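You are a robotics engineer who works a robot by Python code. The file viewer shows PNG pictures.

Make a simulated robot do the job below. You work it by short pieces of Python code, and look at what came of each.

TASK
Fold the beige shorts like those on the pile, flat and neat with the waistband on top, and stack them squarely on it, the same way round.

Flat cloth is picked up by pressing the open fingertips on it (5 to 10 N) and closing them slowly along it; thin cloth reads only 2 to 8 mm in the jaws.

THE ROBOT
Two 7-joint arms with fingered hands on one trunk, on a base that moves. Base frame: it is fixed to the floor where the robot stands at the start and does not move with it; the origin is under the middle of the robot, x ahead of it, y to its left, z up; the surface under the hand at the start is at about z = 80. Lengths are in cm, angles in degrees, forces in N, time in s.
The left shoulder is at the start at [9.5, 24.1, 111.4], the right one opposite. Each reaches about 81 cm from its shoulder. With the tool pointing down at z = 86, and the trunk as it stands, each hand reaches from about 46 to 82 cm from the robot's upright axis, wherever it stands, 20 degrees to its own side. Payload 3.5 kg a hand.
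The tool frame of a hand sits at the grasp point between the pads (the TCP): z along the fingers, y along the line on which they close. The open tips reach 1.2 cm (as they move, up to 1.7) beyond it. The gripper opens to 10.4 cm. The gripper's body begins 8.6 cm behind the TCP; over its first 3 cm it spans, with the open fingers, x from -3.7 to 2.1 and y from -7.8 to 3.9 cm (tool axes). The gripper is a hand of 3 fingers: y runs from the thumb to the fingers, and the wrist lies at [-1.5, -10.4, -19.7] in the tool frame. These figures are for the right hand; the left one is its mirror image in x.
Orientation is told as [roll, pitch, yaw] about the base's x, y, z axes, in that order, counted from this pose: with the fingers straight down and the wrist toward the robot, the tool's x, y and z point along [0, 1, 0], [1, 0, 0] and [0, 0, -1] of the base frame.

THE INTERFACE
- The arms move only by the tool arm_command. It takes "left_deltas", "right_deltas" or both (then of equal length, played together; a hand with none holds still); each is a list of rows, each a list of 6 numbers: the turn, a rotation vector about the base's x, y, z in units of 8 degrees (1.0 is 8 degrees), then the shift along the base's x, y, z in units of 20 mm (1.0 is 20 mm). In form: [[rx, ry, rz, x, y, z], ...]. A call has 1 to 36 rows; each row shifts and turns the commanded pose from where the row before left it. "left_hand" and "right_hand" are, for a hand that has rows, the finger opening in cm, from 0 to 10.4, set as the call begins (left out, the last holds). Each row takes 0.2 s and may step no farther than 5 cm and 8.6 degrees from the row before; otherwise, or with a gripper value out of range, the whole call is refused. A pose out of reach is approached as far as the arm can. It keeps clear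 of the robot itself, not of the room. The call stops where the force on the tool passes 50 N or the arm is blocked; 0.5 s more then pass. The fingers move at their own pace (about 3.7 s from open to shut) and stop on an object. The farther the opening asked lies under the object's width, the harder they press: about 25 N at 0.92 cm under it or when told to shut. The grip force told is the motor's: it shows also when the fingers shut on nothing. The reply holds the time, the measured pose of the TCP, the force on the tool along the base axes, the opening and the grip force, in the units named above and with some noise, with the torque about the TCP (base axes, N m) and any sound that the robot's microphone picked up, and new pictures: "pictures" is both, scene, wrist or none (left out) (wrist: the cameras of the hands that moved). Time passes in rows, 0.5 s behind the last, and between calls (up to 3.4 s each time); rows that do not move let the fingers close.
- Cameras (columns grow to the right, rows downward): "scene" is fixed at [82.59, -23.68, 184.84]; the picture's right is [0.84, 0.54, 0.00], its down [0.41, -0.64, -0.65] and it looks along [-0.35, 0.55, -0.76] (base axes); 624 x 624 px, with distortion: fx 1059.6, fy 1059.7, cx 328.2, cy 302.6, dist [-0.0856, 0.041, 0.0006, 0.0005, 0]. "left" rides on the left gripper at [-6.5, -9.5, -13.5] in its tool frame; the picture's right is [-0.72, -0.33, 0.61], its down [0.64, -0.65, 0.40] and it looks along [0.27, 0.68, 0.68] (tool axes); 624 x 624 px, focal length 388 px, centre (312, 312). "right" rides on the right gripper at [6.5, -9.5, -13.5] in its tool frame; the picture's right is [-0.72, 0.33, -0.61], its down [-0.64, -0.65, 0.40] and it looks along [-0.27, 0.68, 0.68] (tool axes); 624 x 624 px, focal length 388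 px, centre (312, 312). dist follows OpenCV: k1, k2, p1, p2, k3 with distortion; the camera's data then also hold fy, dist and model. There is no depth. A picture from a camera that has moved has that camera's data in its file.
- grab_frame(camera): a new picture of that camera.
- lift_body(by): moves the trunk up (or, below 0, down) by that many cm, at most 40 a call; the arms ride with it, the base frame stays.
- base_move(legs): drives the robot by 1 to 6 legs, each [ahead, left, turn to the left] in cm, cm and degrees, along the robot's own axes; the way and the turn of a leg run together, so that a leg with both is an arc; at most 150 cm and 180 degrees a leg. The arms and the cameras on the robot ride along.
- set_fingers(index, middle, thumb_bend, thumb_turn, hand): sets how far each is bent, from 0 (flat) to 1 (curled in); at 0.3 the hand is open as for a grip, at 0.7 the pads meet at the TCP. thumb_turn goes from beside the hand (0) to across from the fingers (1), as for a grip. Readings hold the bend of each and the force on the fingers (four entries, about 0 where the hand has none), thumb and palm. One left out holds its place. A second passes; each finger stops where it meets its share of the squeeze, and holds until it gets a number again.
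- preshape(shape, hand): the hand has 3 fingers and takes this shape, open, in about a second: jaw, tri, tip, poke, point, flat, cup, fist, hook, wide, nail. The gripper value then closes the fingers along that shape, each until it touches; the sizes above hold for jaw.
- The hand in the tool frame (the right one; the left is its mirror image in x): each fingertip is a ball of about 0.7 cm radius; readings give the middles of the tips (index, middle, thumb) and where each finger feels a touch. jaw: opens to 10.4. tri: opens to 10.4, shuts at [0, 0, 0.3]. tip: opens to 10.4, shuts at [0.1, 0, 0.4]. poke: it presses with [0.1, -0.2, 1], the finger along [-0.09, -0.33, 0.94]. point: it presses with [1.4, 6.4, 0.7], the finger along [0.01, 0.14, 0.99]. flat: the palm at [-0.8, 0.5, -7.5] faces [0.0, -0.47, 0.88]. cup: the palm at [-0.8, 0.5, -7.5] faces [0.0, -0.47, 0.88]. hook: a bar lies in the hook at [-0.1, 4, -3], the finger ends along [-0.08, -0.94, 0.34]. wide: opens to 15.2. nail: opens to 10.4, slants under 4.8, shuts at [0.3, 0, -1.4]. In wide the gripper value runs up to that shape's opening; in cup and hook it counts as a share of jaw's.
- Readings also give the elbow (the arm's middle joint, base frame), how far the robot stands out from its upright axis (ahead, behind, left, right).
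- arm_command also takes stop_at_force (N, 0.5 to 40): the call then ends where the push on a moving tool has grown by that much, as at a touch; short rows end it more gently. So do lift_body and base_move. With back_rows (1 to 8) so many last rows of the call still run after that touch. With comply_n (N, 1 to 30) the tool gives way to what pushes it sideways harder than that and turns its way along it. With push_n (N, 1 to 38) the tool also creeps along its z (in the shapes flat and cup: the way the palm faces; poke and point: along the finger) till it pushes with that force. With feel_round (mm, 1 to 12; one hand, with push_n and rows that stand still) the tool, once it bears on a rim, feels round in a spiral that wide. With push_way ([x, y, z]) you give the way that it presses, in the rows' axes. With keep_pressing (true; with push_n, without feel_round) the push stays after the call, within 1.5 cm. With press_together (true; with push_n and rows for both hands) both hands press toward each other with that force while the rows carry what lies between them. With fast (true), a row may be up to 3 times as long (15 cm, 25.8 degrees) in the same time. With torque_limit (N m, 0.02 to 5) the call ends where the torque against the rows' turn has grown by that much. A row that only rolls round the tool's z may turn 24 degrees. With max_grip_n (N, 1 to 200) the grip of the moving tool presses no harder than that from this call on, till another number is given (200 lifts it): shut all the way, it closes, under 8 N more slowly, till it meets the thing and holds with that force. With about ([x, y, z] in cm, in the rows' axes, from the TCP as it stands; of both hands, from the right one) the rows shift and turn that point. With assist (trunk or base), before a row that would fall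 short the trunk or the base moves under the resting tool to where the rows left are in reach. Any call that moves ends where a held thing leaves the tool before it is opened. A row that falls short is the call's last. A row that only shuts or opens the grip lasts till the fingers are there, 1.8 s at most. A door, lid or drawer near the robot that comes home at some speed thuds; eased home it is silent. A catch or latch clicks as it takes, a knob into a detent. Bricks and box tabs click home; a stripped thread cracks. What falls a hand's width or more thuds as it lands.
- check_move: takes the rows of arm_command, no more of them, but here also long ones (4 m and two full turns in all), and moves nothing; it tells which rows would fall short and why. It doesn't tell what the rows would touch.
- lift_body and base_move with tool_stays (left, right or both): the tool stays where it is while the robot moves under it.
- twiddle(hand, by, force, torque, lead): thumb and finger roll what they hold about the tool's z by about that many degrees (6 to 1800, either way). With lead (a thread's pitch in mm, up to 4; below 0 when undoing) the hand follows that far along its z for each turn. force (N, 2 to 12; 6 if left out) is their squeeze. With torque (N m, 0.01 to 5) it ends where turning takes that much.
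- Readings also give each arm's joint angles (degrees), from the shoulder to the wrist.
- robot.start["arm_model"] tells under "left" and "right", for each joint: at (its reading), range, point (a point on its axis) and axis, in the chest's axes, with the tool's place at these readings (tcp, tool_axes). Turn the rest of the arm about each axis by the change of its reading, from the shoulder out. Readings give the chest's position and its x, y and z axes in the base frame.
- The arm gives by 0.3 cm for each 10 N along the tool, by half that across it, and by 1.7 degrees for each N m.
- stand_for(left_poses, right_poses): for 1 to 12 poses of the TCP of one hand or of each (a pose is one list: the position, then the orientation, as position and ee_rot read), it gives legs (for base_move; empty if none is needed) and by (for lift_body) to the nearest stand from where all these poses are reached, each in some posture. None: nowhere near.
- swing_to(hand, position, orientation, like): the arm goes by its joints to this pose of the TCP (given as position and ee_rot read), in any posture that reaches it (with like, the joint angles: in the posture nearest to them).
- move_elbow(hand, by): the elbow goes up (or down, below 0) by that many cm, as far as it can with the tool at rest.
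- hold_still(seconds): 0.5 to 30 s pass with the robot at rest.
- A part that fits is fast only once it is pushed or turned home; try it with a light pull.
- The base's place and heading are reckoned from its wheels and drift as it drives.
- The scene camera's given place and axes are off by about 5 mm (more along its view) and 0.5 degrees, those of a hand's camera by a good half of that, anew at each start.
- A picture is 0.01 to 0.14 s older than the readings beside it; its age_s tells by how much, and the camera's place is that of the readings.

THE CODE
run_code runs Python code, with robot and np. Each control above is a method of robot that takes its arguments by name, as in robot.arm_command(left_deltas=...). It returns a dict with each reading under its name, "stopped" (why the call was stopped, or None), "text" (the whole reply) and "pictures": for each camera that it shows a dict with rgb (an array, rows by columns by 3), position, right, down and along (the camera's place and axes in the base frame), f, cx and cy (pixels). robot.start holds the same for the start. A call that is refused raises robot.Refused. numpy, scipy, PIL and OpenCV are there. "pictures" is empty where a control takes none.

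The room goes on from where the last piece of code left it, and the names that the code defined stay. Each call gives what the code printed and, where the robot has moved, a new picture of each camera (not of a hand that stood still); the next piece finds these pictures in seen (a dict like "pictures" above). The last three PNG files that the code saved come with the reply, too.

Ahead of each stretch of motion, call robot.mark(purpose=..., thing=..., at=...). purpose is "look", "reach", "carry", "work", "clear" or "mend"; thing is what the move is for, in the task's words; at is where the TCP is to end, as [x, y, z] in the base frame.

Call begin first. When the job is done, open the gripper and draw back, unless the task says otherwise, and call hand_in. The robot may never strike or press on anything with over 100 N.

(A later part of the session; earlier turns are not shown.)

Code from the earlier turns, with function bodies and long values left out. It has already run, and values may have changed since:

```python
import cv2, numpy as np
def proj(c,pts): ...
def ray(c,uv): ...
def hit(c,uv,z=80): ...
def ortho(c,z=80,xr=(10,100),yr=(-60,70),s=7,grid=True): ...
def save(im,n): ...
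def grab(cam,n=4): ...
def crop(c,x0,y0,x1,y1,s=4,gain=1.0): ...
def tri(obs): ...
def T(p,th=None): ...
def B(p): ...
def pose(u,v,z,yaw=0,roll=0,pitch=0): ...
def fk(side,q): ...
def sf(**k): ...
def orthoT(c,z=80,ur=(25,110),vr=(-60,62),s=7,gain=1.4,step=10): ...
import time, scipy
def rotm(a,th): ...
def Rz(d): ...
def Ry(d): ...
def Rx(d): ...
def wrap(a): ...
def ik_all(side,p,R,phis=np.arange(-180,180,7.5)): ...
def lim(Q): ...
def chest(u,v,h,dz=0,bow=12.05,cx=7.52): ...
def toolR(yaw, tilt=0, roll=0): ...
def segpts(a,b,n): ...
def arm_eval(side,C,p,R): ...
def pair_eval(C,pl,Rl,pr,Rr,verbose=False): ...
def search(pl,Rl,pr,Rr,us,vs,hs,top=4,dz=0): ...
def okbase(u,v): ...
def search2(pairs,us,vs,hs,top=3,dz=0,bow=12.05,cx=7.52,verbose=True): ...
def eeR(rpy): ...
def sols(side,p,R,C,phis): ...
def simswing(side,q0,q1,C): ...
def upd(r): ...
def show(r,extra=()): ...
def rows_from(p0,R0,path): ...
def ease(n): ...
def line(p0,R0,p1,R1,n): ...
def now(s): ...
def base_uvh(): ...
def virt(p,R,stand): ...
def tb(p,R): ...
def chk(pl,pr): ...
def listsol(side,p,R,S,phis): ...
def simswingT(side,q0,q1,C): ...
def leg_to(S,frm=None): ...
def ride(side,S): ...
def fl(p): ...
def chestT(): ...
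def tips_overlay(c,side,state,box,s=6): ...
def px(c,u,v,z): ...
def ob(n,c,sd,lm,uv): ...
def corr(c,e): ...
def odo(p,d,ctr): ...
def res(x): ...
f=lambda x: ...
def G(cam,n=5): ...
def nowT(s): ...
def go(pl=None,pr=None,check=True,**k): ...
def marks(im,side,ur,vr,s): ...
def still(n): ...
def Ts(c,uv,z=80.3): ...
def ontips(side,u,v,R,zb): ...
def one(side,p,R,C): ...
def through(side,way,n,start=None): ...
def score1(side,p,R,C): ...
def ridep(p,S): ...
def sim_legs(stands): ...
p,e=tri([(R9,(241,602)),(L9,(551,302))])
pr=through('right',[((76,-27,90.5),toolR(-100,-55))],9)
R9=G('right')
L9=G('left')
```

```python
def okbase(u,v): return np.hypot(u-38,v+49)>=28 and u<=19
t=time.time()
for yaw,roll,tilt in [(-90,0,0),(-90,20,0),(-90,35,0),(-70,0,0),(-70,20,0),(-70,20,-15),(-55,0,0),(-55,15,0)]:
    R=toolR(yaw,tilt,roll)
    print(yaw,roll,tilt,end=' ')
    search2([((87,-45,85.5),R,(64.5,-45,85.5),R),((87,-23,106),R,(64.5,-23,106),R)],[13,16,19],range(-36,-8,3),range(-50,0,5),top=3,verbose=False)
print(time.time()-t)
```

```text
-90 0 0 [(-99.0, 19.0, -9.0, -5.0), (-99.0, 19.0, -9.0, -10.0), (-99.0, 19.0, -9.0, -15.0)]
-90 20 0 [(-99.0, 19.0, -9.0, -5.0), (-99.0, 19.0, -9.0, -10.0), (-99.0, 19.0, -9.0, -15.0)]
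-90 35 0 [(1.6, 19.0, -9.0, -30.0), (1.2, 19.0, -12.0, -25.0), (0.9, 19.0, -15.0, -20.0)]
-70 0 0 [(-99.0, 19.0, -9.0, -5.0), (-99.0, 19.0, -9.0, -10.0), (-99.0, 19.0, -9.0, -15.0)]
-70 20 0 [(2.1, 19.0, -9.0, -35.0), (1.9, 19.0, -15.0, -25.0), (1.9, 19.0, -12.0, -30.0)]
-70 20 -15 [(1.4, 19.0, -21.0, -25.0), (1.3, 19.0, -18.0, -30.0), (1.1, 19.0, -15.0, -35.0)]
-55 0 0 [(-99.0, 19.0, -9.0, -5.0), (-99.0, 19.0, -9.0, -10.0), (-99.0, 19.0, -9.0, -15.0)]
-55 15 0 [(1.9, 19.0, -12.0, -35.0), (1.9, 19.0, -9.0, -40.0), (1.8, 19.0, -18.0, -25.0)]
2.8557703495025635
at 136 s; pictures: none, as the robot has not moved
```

```python
for yaw,roll,tilt in [(-90,0,0),(-90,25,0),(-70,0,0),(-70,20,0),(-70,20,-15)]:
    R=toolR(yaw,tilt,roll)
    print(yaw,roll,tilt,'END',end=' ')
    search2([((87,-45,85.5),R,(64.5,-45,85.5),R)],[13,16,18],range(-36,10,3),range(-70,0,5),top=3,verbose=(yaw,roll,tilt)==(-70,20,0))
    print('   START',end=' ')
    search2([((87,-23,106),R,(64.5,-23,106),R)],[13,16,18],range(-30,24,3),range(-70,0,5),top=3,verbose=(yaw,roll,tilt)==(-70,20,0))
```

```text
-90 0 0 END [(1.6, 18.0, -15.0, -40.0), (1.5, 18.0, -27.0, -30.0), (0.4, 18.0, -18.0, -35.0)]
   START [(0.2, 18.0, -3.0, -30.0), (-99.0, 18.0, 21.0, -5.0), (-99.0, 18.0, 21.0, -10.0)]
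-90 25 0 END [(6.0, 18.0, -9.0, -45.0), (6.0, 18.0, -12.0, -35.0), (6.0, 18.0, -18.0, -30.0)]
   START [(5.7, 18.0, 15.0, -45.0), (5.6, 18.0, 12.0, -40.0), (5.5, 18.0, 9.0, -35.0)]
-70 0 0 END [(5.2, 18.0, -21.0, -30.0), (5.2, 18.0, -18.0, -35.0), (5.1, 18.0, -27.0, -25.0)]
   START [(3.3, 18.0, 0.0, -30.0), (3.2, 18.0, 3.0, -35.0), (2.7, 18.0, -6.0, -25.0)]
-70 20 0 END [(6.6, 18.0, -6.0, -50.0), (6.6, 18.0, -18.0, -40.0), (6.6, 18.0, -21.0, -30.0)]
   L [ 95.  30. -90.  58.  59. -50.  12.] phi 90.0 body 12.6 wall 17.1 tab 19.1 d 53.6
   R [ 90.  -2. -90.  77.  38. -78. 111.] phi 90.0 body 6.6 wall 42.3 tab 18.0 d 49.1
   arms 6.6
   START [(6.1, 18.0, 6.0, -40.0), (6.1, 18.0, 12.0, -45.0), (6.0, 18.0, 3.0, -35.0)]
   L [112.  29. -81.  64.  71. -71.   0.] phi 82.5 body 11.9 wall 17.1 tab 26.7 d 52.2
   R [118.   1. -83.  89.  64. -99. 121.] phi 105.0 body 6.1 wall 42.3 tab 30.0 d 45.3
   arms 6.1
-70 20 -15 END [(5.9, 18.0, -21.0, -35.0), (5.9, 18.0, -24.0, -40.0), (5.9, 18.0, -18.0, -40.0)]
   START [(5.0, 18.0, 0.0, -40.0), (5.0, 18.0, 6.0, -45.0), (4.8, 18.0, -3.0, -35.0)]
at 136 s; pictures: none, as the robot has not moved
```

```python
pr=through('right',[((75,-18,99),toolR(-92,-50)),((73,-7,106),toolR(-82,-48)),((62,19,106),toolR(-70,-48))],22)
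pl=through('left',[((66,35,106),toolR(-28))],14);pl+=[pl[-1]]*8
lay=[((66,8,97),toolR(-70,-50)),((69,0,88),toolR(-70,-55)),((70.5,-4,85.3),toolR(-70,-50)),((73,-11,85),toolR(-70,-50))]
rest=through('right',lay,12,start=((62,19,106),toolR(-70,-48)))
chk(pl+[pl[-1]]*12,pr+rest)
robot.mark(purpose='mend',thing='folded beige shorts',at=fl(pr[-1][0]))
r=go(pl,pr)
R9=G('right');SC=G('scene');L9=G('left')
```

```text
every row is in reach
t 141.4 stopped None base [16.66, 0.26, 31.4] chest [23.15, 3.98, 111.64]
  left uvz [ 66.02  34.98 105.99] rot [-0.1, 0.0, -11.7] F [-0.2, 0.0, -0.1] gap 4.98 grip 0.1 elbow [ 32.   48.  116.3] q [115.6, 53.2, -82.1, 87.5, 102.1, -72.2, -6.9]
  right uvz [ 61.94  18.94 105.97] rot [-0.1, 47.7, -54.0] F [2.4, -0.3, 0.0] gap 0.0 grip 25.5 elbow [ 57.6 -15.9 123.4] q [126.2, 1.2, -94.0, 69.8, 118.4, -85.5, 154.3]
at 147 s; pictures: scene, right, left
```

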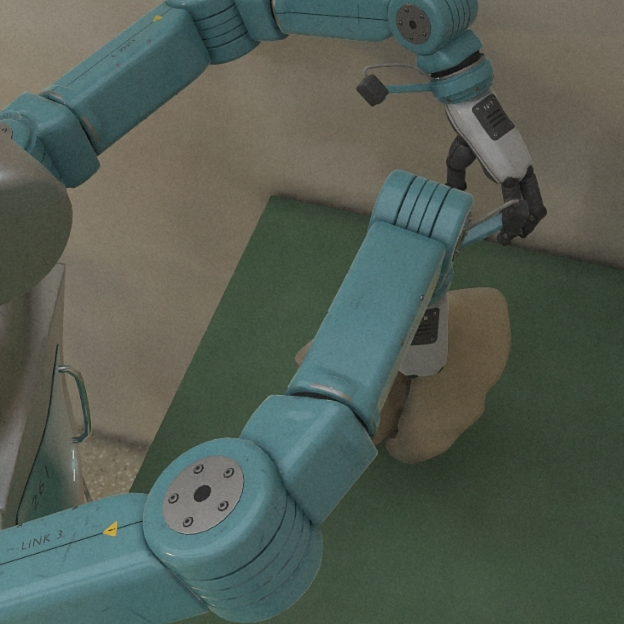

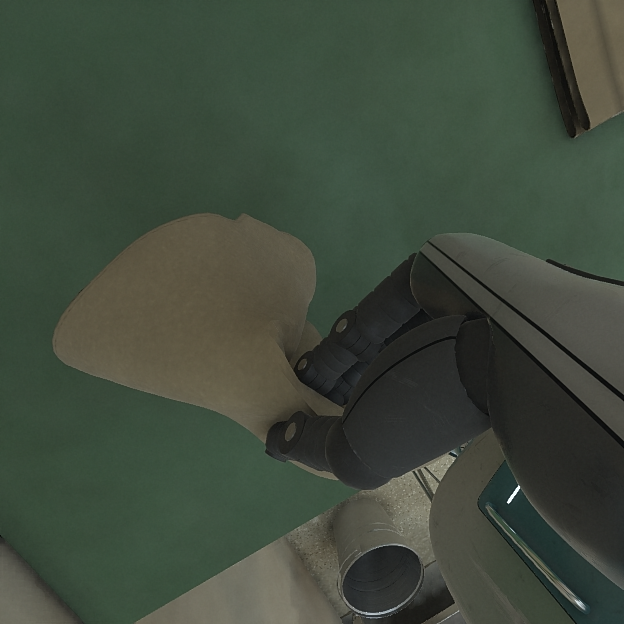

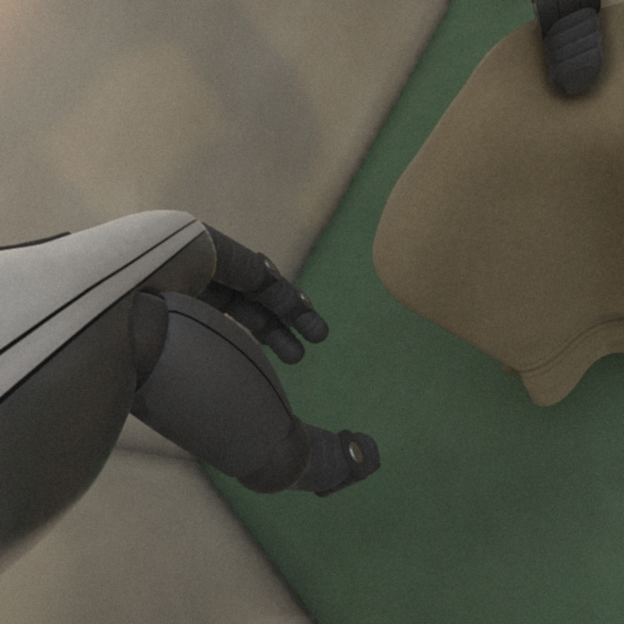

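```python
print('bin',[Ts(R9,(383,582),z).round(0) for z in (25,35)],'bin base',Ts(R9,(360,520),0).round(0),'box',Ts(R9,(440,590),20).round(0))
lay=[((63.7,14.3,101.8),toolR(-71,-48)),((65.3,10,97),toolR(-73,-52)),((71.3,-6.5,86.5),toolR(-75,-55)),((72.8,-10.5,85.2),toolR(-72,-50))]
pr=through('right',lay,26)
robot.mark(purpose='mend',thing='folded beige shorts',at=fl(pr[-1][0]))
r=go(None,pr)
R9=G('right');SC=G('scene');L9=G('left')
save(orthoT(R9,81.8,(45,95),(-25,25),18,step=5,gain=1.8),'a.png');save(orthoT(L9,81.8,(45,95),(-25,25),18,step=5,gain=1.6),'b.png')
```

```text
bin [array([-47.,  32.,  25.]), array([-35.,  31.,  35.])] bin base [-45.  32.  -0.] box [-69.  18.  20.]
t 152.2 stopped None base [16.66, 0.26, 31.4] chest [23.1, 3.99, 111.71]
  left uvz [ 66.    35.02 105.98] rot [-0.1, 0.0, -11.6] F [-0.4, -0.6, -0.2] gap 4.98 grip 0.1 elbow [ 32.   48.  116.4] q [115.5, 53.3, -82.1, 87.5, 102.0, -72.1, -6.9]
  right uvz [ 72.84 -10.48  85.2 ] rot [0.0, 50.2, -55.9] F [2.1, 0.7, 0.4] gap 0.0 grip 24.9 elbow [ 57.7 -40.6 112.8] q [108.7, 50.7, -109.5, 95.4, 103.7, -66.9, 127.4]
at 161 s; pictures: scene, right, a.png, b.png
```

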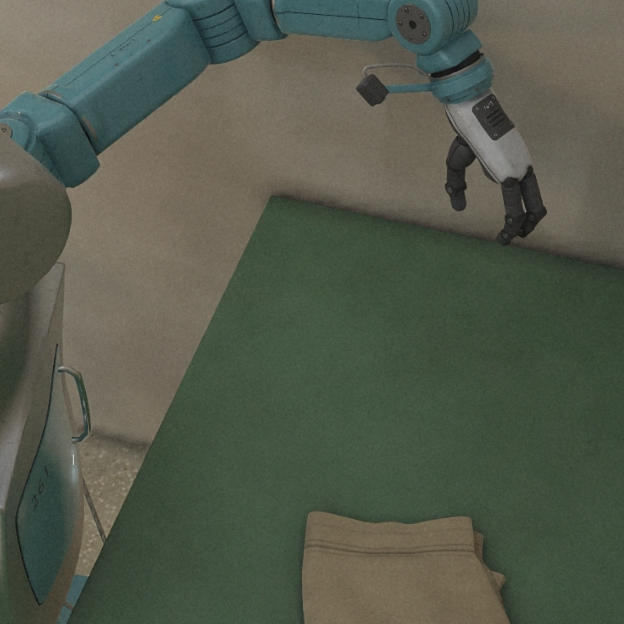

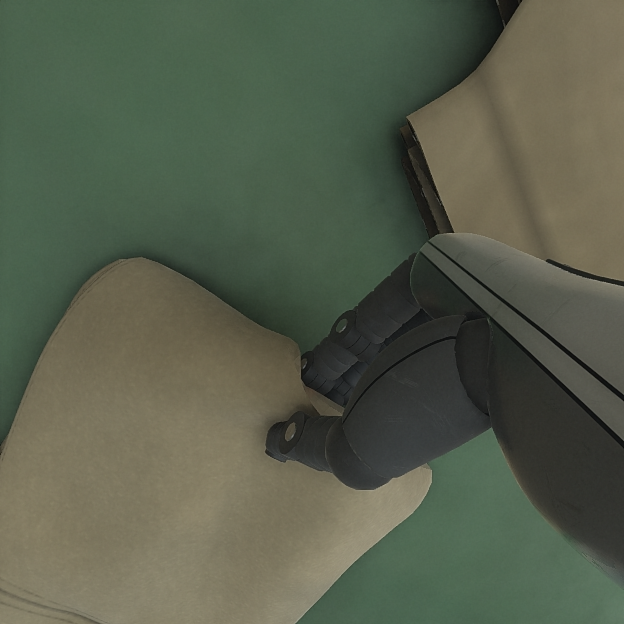

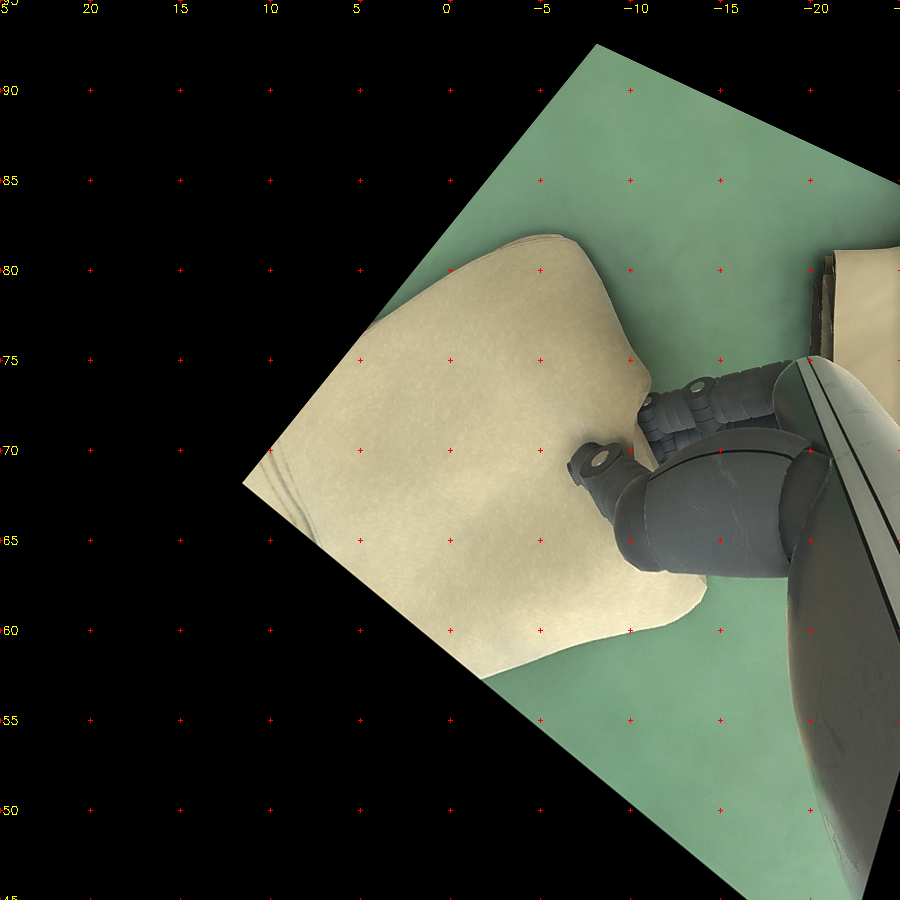

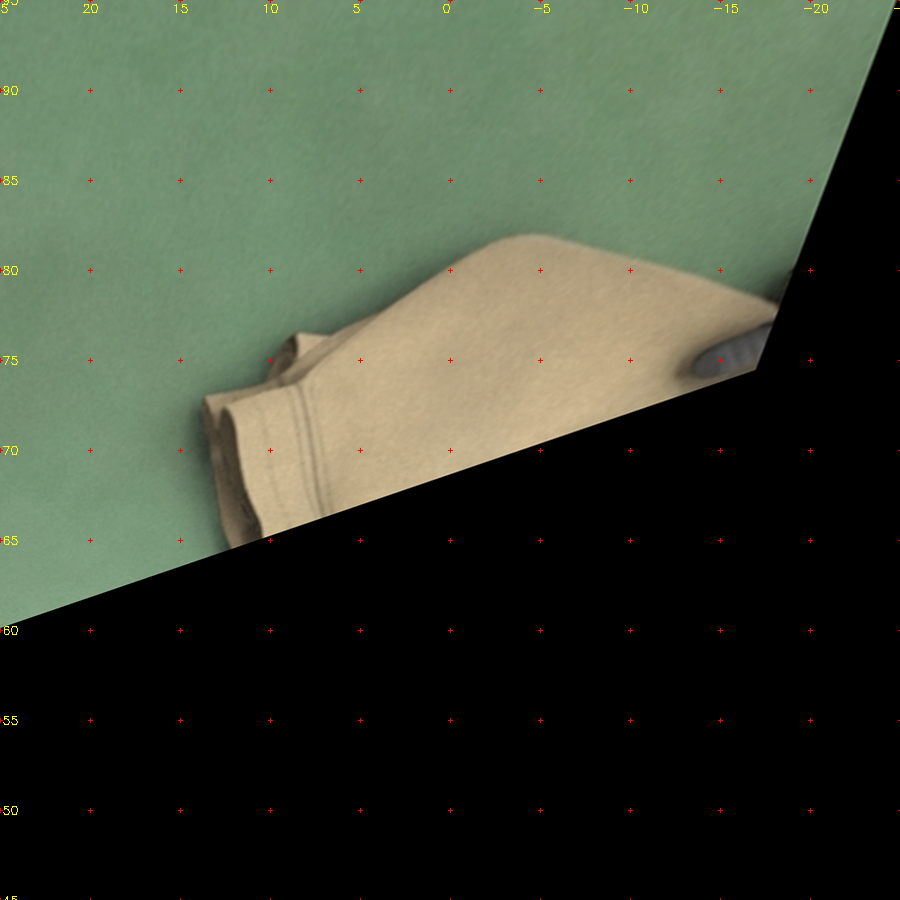

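```python
pr=through('right',[((73.6,-13,87.5),toolR(-72,-42)),((70,-15,96),toolR(-65,-20))],9)
pr=[now('right')]*5+pr
robot.mark(purpose='mend',thing='folded beige shorts',at=fl(pr[-1][0]))
r=go(None,pr,right_hand=4.5)
R9=G('right');SC=G('scene');L9=G('left')
save(orthoT(R9,81.8,(45,95),(-25,25),18,step=5,gain=1.8),'a.png');save(crop(L9,330,0,624,260,3,1.8),'b.png');save(crop(SC,280,490,540,624,4,2),'c.png')
```

```text
t 166.6 stopped None base [16.66, 0.26, 31.4] chest [23.0, 3.9, 112.07]
  left uvz [ 66.    34.99 105.99] rot [-0.1, 0.0, -11.7] F [-0.2, -0.5, -0.1] gap 4.98 grip 0.1 elbow [ 31.8  47.9 116.6] q [114.9, 53.2, -82.3, 87.5, 101.9, -71.6, -7.1]
  right uvz [ 69.98 -15.03  96.01] rot [0.0, 19.9, -48.6] F [1.7, -0.3, 0.9] gap 4.48 grip 0.1 elbow [ 57.  -38.7 120.9] q [128.1, 45.4, -111.3, 108.5, 95.4, -95.5, 138.9]
at 167 s; pictures: scene, right, a.png, b.png, c.png
```

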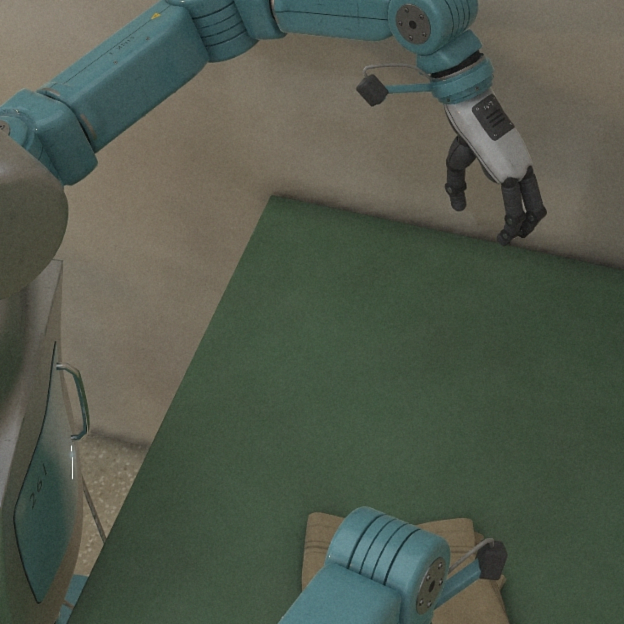

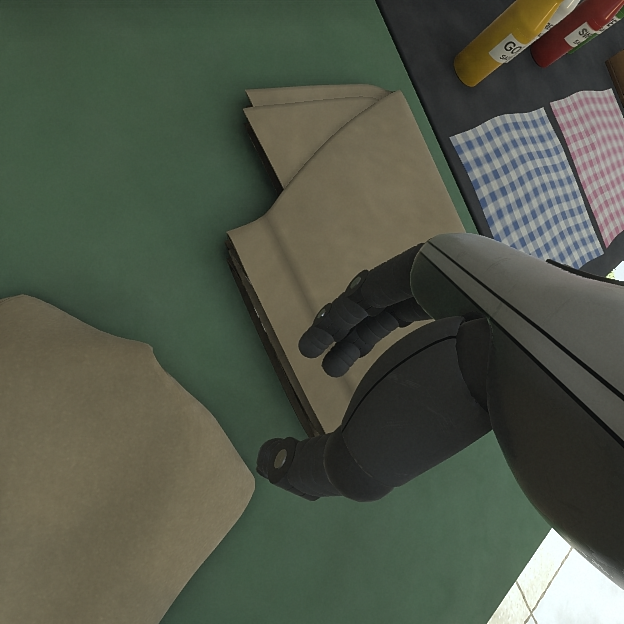

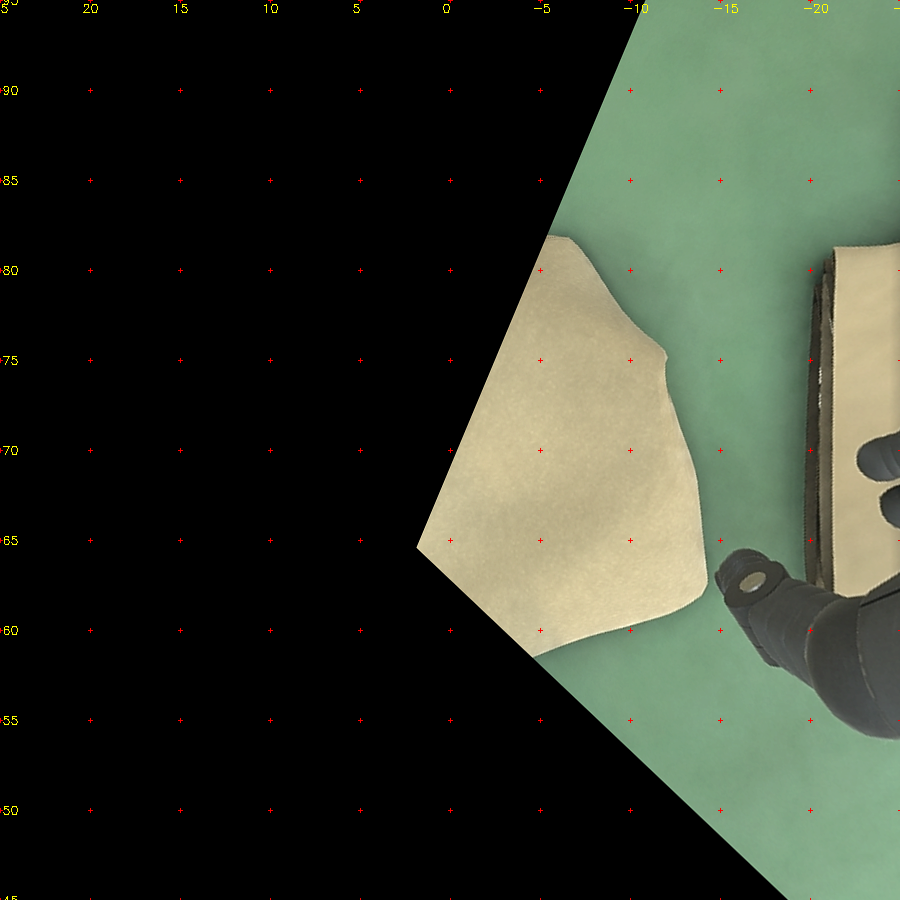

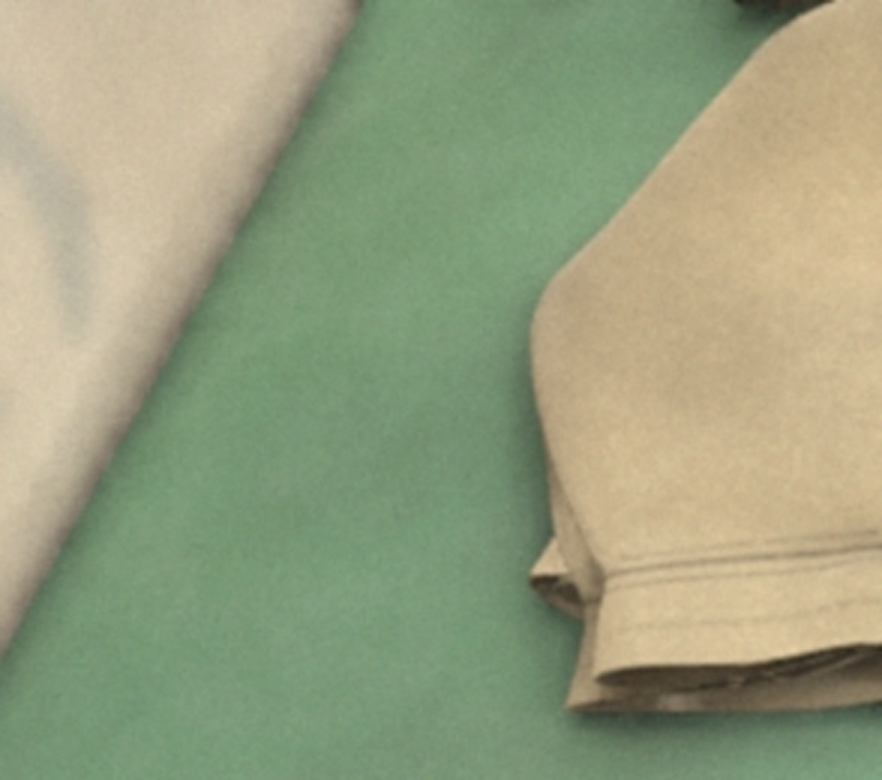

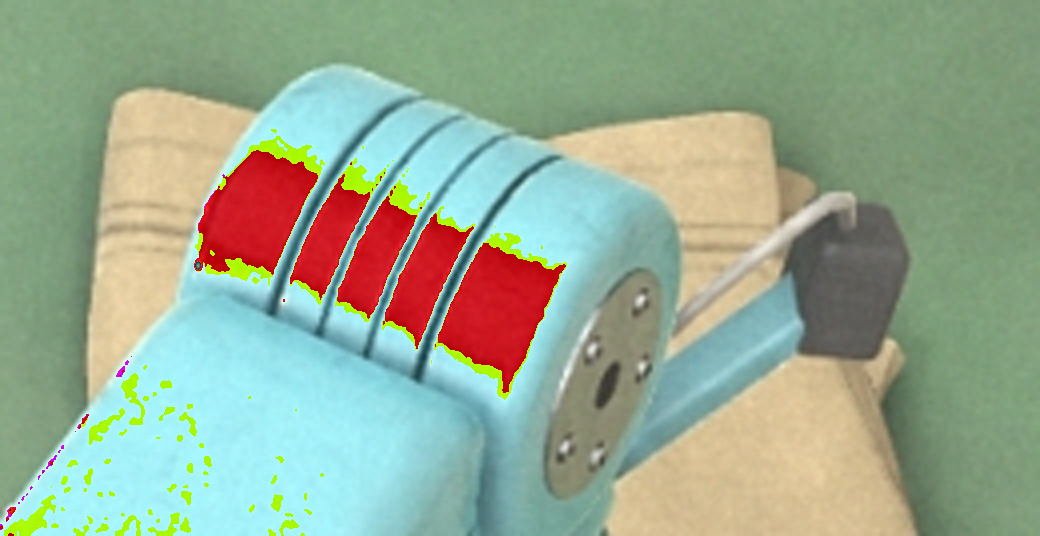

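```python
cs=G('scene',6);cr=G('right',6);cl=G('left',6)
save(orthoT(cs,80.5,(45,100),(-20,35),14,gain=1.3,step=5),'a.png')
save(np.hstack([crop(cl,0,0,624,624,1.3,1.2),crop(cr,0,0,624,624,1.3,1.2)]),'b.png')
save(orthoT(cr,80.5,(45,100),(-55,20),12,gain=1.3,step=5),'c.png')
print(base_uvh(),nowT('left'),nowT('right'))
```

```text
(np.float64(16.071030490948072), np.float64(-4.398315468337555), 15.2) (array([ 66.00406476,  34.99497442, 105.99      ]), array([[ 4.67929102e-01,  8.83765630e-01, -8.16691178e-04],
       [ 8.83764284e-01, -4.67929814e-01, -1.54246122e-03],
       [-1.74532837e-03,  0.00000000e+00, -9.99998477e-01]])) (array([ 69.97543095, -15.0292802 ,  96.01      ]), array([[ 0.90482705,  0.40035521, -0.14492656],
       [ 0.42577929, -0.85079813,  0.30798463],
       [ 0.        , -0.34037955, -0.94028813]]))
at 167 s; pictures: a.png, b.png, c.png
```

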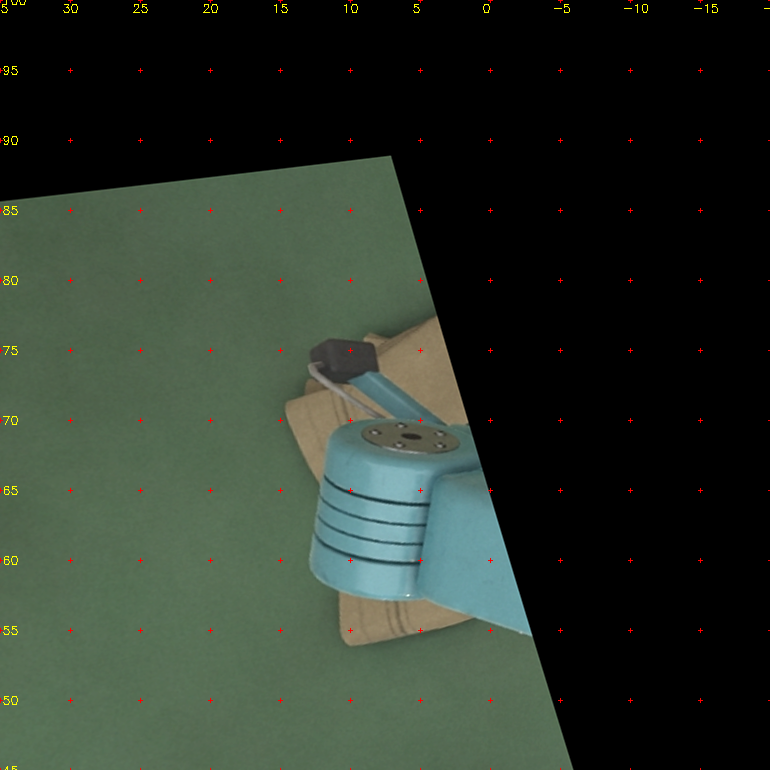

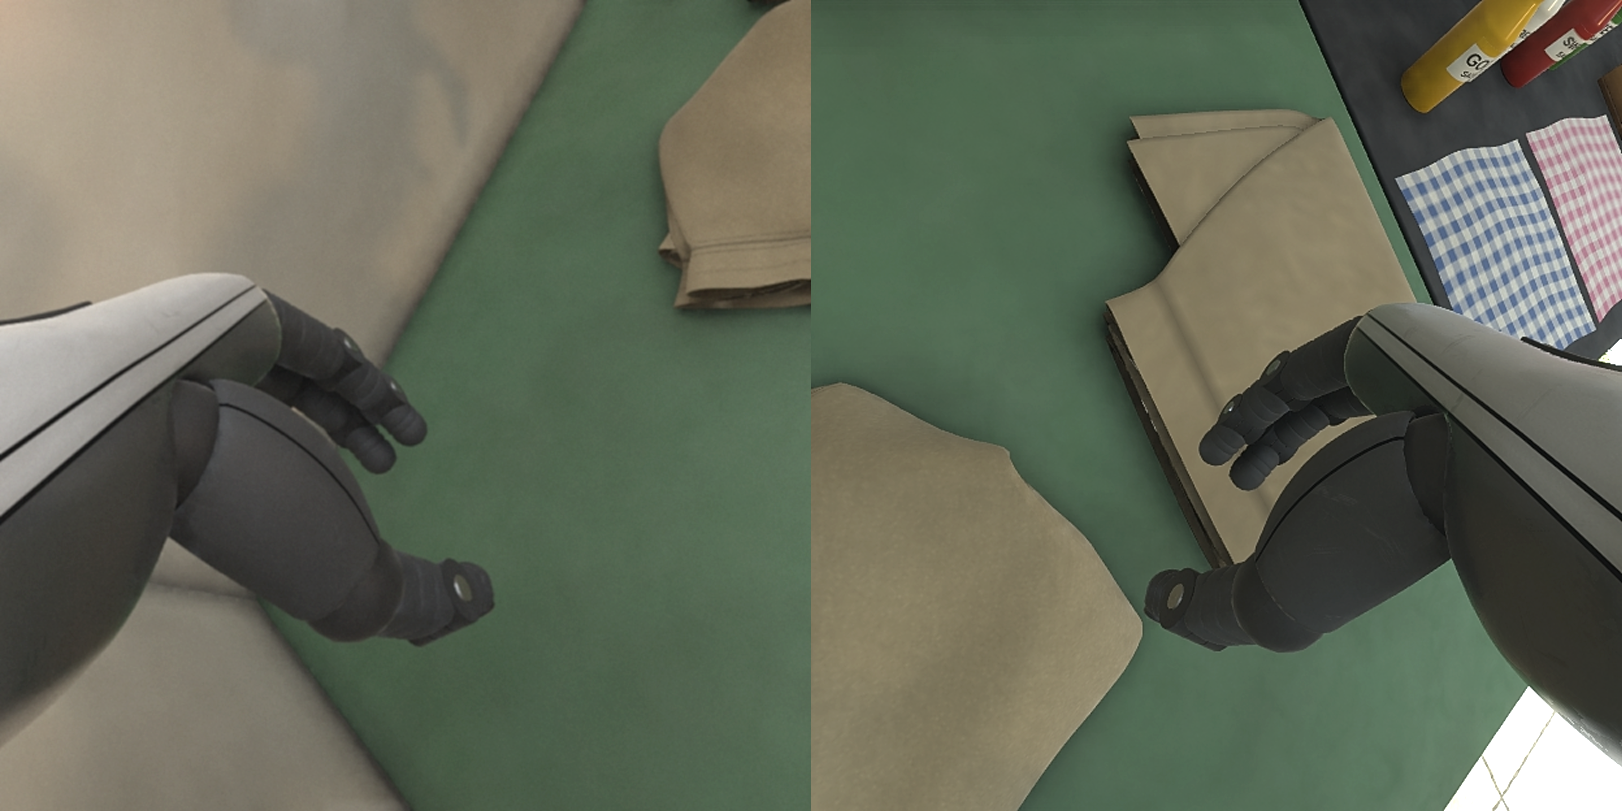

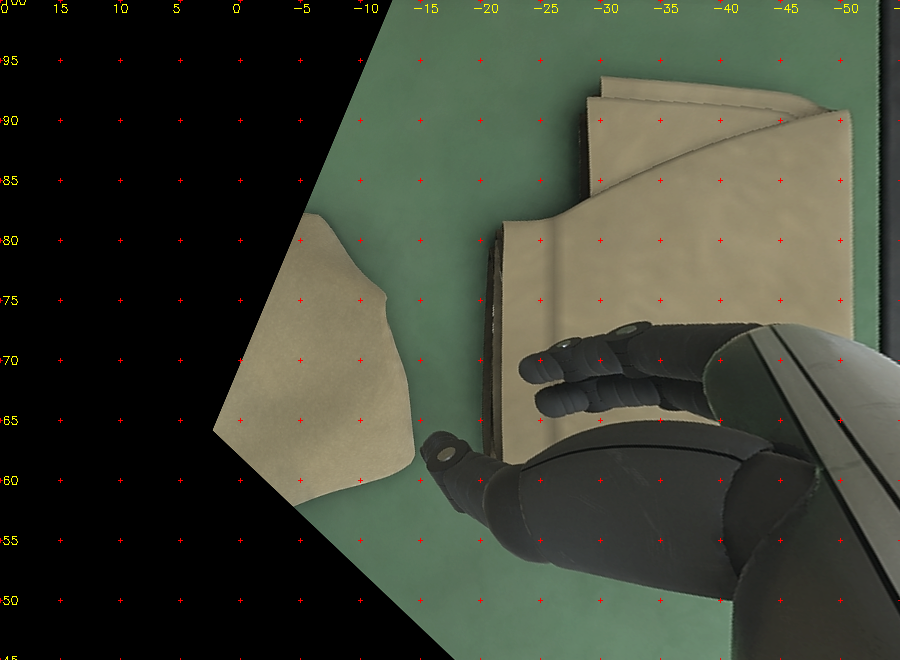

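```python
a=orthoT(cl,80.5,(50,95),(-20,25),16,gain=1.3,step=5)
b=orthoT(cr,80.5,(50,95),(-20,25),16,gain=1.3,step=5)
save(np.hstack([a,b]),'a.png')
save(crop(cl,480,0,624,260,5,1.5),'b.png')
save(crop(cr,0,270,280,624,3.5,1.5),'c.png')
print(T(cl['position']),T(cr['position']))
```

```text
[ 54.99091444  33.920173   119.12834414] [ 74.30291284  -8.22267866 112.22028298]
at 167 s; pictures: a.png, b.png, c.png
```

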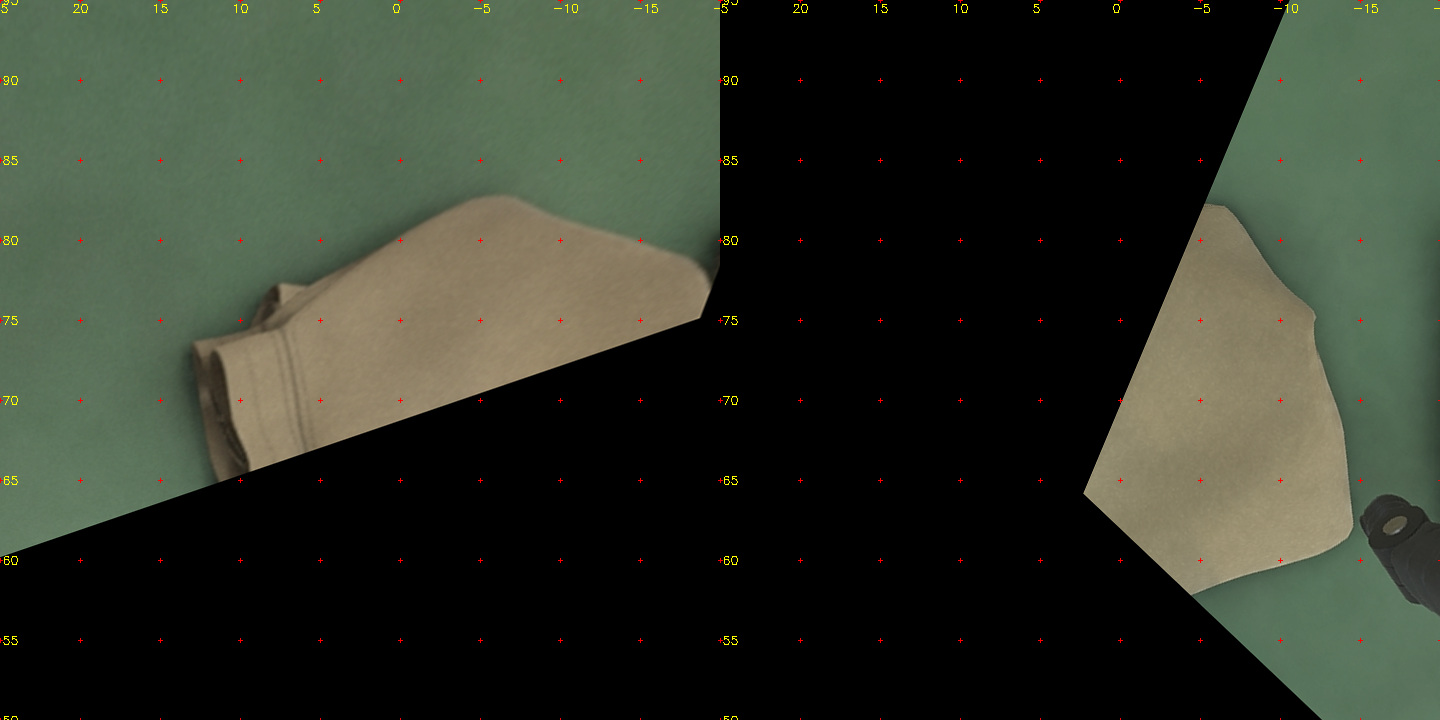

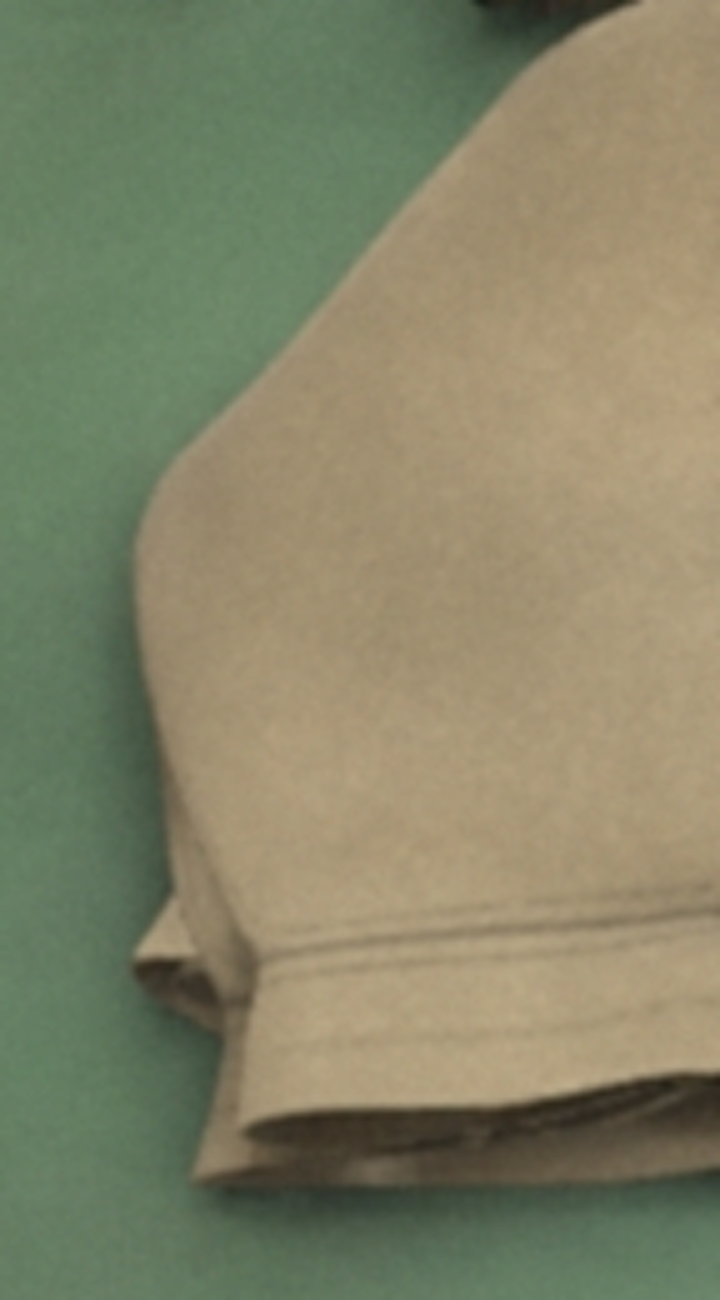

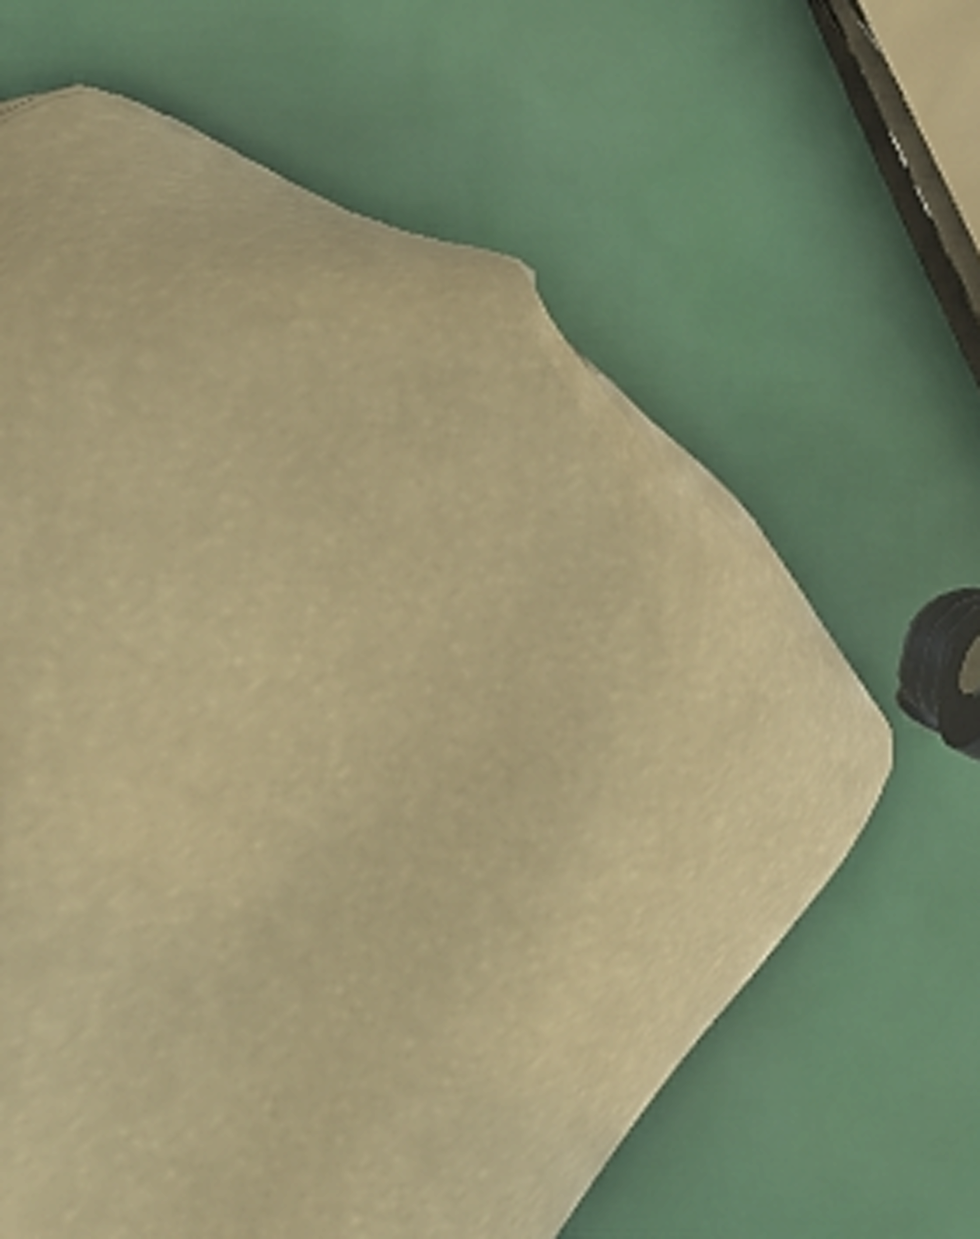

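```python
import glob,os
L=[]
for k,v in list(globals().items()):
    if isinstance(v,dict) and 'rgb' in v and 'position' in v: L.append((k,T(v['position']).round(0)))
print(L)
print(sorted([(round(os.path.getmtime(f))%100000,f) for f in glob.glob('*.png')]))
```

```text
[('sc', array([ 73., -46., 185.])), ('l', array([ 34.,  32., 122.])), ('r_', array([ 40.,   3., 126.])), ('c', array([ 78.,  25., 106.])), ('R1', array([ 39., -36., 117.])), ('r0', array([ 40.,   3., 126.])), ('L1', array([ 32., -16., 112.])), ('R2', array([ 62.,  -2., 117.])), ('L2', array([ 41.,  -2., 112.])), ('SC2', array([ 73., -46., 185.])), ('R3', array([ 75.,  -7., 105.])), ('l0', array([ 34.,  32., 122.])), ('R4', array([82., -4., 98.])), ('L4', array([ 46., -19.,  98.])), ('R5', array([81., -5., 95.])), ('L5', array([ 46., -19.,  94.])), ('SC', array([ 73., -45., 184.])), ('sc0', array([ 73., -45., 184.])), ('R6', array([ 73.,  44., 104.])), ('L6', array([ 45.,  40., 102.])), ('R7', array([48., 20., 97.])), ('L7', array([ 13.,  31., 114.])), ('R8', array([ 50.,  39., 123.])), ('L8', array([ 13.,  31., 114.])), ('R9', array([ 74.,  -8., 112.])), ('L9', array([ 55.,  34., 119.])), ('cs', array([ 73., -45., 184.])), ('cr', array([ 74.,  -8., 112.])), ('cl', array([ 55.,  34., 119.]))]
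[(26608, 'o_right.png'), (26608, 'o_scene.png'), (26609, 'o_left.png'), (30560, 'a.png'), (30561, 'b.png'), (30561, 'c.png')]
at 167 s; pictures: none, as the robot has not moved
```

```python
pr=through('right',[((64,-26,95),toolR(-20,-8)),((60,-30,90),toolR(38,12))],18)
pl=through('left',[((77,17,93),toolR(-42,0))],18)
chk(pl,pr)
C=chestT()
one('right',(60,-30,90),toolR(38,12),C);one('left',(77,17,93),toolR(-42,0),C)
listsol('left',(77,17,93),toolR(-42,0),base_uvh(),[60,80,100,120,140])
listsol('left',nowT('left')[0],nowT('left')[1],base_uvh(),[60,80,100,120,140])
listsol('right',(60,-30,90),toolR(38,12),base_uvh(),[40,60,80,100,120,140])
for side,p,R in [('right',(60,-30,90),toolR(38,12)),('left',(77,17,93),toolR(-42,0))]:
    s=1 if side=='right' else -1
    print(np.array(p)+R@np.array([s*6.5,-9.5,-13.5]),R@np.array([-s*.27,.68,.68]))
```

```text
right hand would fall short: row 11, 12, 13, 14, 15, 16, 17, 18 (row 11: joint 4 at its end (1 is at the shoulder); short by 1.2 cm and 8.0 degrees; another posture of the arm reaches the last pose; with assist the robot looks for a place from which the rows are in reach)
(60, -30, 90) none
(77, 17, 93) score 11.0 [ 97.  21. -80.  67.  91. -60. -14.] phi 82.5 range 7.5 142.5 d 51.7 body 11.0 elbow [ 45.  36. 110.]
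left 60.0 [ 86.  16. -57.  67.  73. -73. -15.] elbow [ 45.  35. 105.] lim 39.0
left 80.0 [ 96.  20. -77.  67.  89. -62. -13.] elbow [ 45.  37. 109.] lim 43.0
left 100.0 [108.  21. -98.  67. 106. -51. -15.] elbow [ 45.  37. 114.] lim 44.0
left 120.0 [ 118.   18. -118.   67.  128.  -40.  -22.] elbow [ 45.  35. 118.] lim 29.0
left 140.0 [ 127.   11. -137.   67.  156.  -33.  -37.] elbow [ 45.  32. 122.] lim 8.0
left 60.0 [ 97.  49. -54.  88.  89. -85.  -5.] elbow [ 34.  47. 111.] lim 30.0
left 80.0 [117.  53. -85.  88. 103. -71.  -7.] elbow [ 32.  48. 117.] lim 44.0
left 100.0 [ 139.   51. -117.   88.  120.  -57.  -13.] elbow [ 30.  47. 123.] lim 30.0
left 120.0 [ 154.   42. -143.   88.  141.  -46.  -24.] elbow [ 30.  44. 128.] lim 4.0
left 140.0 [ 161.   31. -162.   88.  169.  -40.  -43.] elbow [ 30.  40. 133.] lim -15.0
right 40.0 [ -20.   40.   51.  143. -104.   77.  170.] elbow [ 28. -48.  92.] lim 1.0
right 60.0 [ -41.   51.   58.  143. -101.   58.  175.] elbow [ 26. -52. 100.] lim -3.0
right 80.0 [ -70.   58.   74.  143. -100.   39.  180.] elbow [ 26. -55. 109.] lim -8.0
right 100.0 [-106.   60.   97.  143. -102.   20. -173.] elbow [ 28. -55. 118.] lim -40.0
right 120.0 [-139.   55.  117.  143. -178.    3.  -92.] elbow [ 32. -52. 125.] lim -73.0
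right 140.0 [-163.   45.  127.  143.  102.   19.   -6.] elbow [ 37. -47. 131.] lim -97.0
[ 46.46389279 -32.3269476  101.22983155] [ 0.80177528  0.28378059 -0.52376042]
[ 65.59077522  18.52629939 106.5       ] [ 0.68600375 -0.25435971 -0.68      ]
at 167 s; pictures: scene
```

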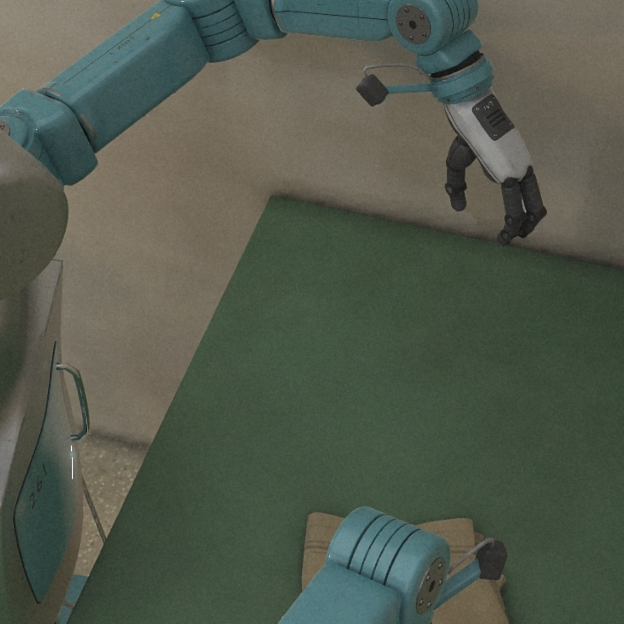

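```python
def campose(side,p,R):
    s=1 if side=='right' else -1
    pos=np.array(p,float)+R@np.array([s*6.5,-9.5,-13.5])
    if side=='right': r,d,a=[-0.72,0.33,-0.61],[-0.64,-0.65,0.40],[-0.27,0.68,0.68]
    else: r,d,a=[-0.72,-0.33,0.61],[0.64,-0.65,0.40],[0.27,0.68,0.68]
    return pos,R@np.array(r),R@np.array(d),R@np.array(a)
def pix(side,p,R,X):
    pos,r,d,a=campose(side,p,R);w=np.array(X,float)-pos
    return np.array([312+388*(w@r)/(w@a),312+388*(w@d)/(w@a)]),w@a
res=[]
for u in (68,72,76,80):
  for v in (-24,-28,-32):
    for z in (87,91):
      for yaw in (20,35,50,65):
        for tilt in (-10,0,10):
          for roll in (0,15):
            R=toolR(yaw,tilt,roll);p=(u,v,z)
            px,dp=pix('right',p,R,(75,-9,82))
            if not(50<px[0]<280 and 60<px[1]<560 and dp>0): continue
            s=score1('right',p,R,C)
            pos=campose('right',p,R)[0];w=pos-[75,-9,82]
            el=np.degrees(np.arctan2(w[2],-w[1]))
            if s>2: res.append((round(el),round(s,1),p,yaw,tilt,roll,px.round(),pos.round()))
res.sort(key=lambda r:r[0])
for r in res[:15]: print(r)
```

```text
(28, np.float64(17.0), (72, -32, 87), 65, 10, 0, array([270., 190.]), array([ 61., -40.,  99.]))
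(28, np.float64(17.0), (76, -32, 87), 65, 10, 0, array([232., 166.]), array([ 65., -40.,  99.]))
(28, np.float64(17.0), (80, -32, 87), 65, 10, 0, array([189., 138.]), array([ 69., -40.,  99.]))
(29, np.float64(16.8), (76, -32, 87), 65, 10, 15, array([241., 204.]), array([ 68., -42., 100.]))
(29, np.float64(12.7), (80, -32, 87), 65, 10, 15, array([197., 188.]), array([ 72., -42., 100.]))
(30, np.float64(16.9), (68, -32, 87), 50, 10, 15, array([259., 205.]), array([ 58., -39., 100.]))
(30, np.float64(17.0), (72, -32, 87), 50, 10, 15, array([219., 196.]), array([ 62., -39., 100.]))
(30, np.float64(17.0), (76, -32, 87), 50, 10, 15, array([173., 186.]), array([ 66., -39., 100.]))
(30, np.float64(16.9), (80, -32, 87), 50, 10, 15, array([121., 174.]), array([ 70., -39., 100.]))
(31, np.float64(13.0), (68, -32, 87), 50, 10, 0, array([249., 171.]), array([ 56., -37.,  99.]))
(31, np.float64(16.9), (72, -32, 87), 50, 10, 0, array([211., 153.]), array([ 60., -37.,  99.]))
(31, np.float64(17.0), (76, -32, 87), 50, 10, 0, array([164., 130.]), array([ 64., -37.,  99.]))
(31, np.float64(17.1), (80, -32, 87), 50, 10, 0, array([107., 104.]), array([ 68., -37.,  99.]))
(32, np.float64(17.0), (72, -28, 87), 65, 10, 0, array([271., 218.]), array([ 61., -36.,  99.]))
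(32, np.float64(17.1), (76, -28, 87), 65, 10, 0, array([231., 194.]), array([ 65., -36.,  99.]))
at 167 s; pictures: none, as the robot has not moved
```

```python
pr=through('right',[((72,-24,95),toolR(-15,-6,5)),((72,-30,89),toolR(42,8,12))],20)
pl=through('left',[((77,17,93),toolR(-42,0))],20)
robot.mark(purpose='look',thing='tucked corner of the beige shorts',at=[float(x) for x in B((72,-30,89))])
r=go(pl,pr)
R10=G('right',6);L10=G('left',6);S10=G('scene',6)
save(crop(R10,0,0,624,624,1.8,1.3),'a.png');save(crop(L10,0,0,624,624,1.8,1.3),'b.png')
save(orthoT(S10,80.5,(45,100),(-20,35),14,gain=1.3,step=5),'c.png')
```

```text
t 171.1 stopped None base [16.66, 0.26, 31.4] chest [23.08, 3.98, 111.72]
  left uvz [76.95 17.04 92.99] rot [0.2, -0.1, -25.8] F [-0.4, 0.3, -0.3] gap 4.98 grip 0.0 elbow [ 44.7  36.8 111.5] q [102.1, 21.5, -87.1, 67.4, 96.9, -56.4, -13.7]
  right uvz [ 72.   -29.98  89.02] rot [11.8, -8.2, 58.5] F [1.1, 0.4, 1.0] gap 4.48 grip 0.1 elbow [ 40.8 -54.1 110.2] q [126.2, 93.1, -122.5, 107.2, 113.9, -42.1, -23.0]
at 171 s; pictures: scene, right, left, a.png, b.png, c.png
```

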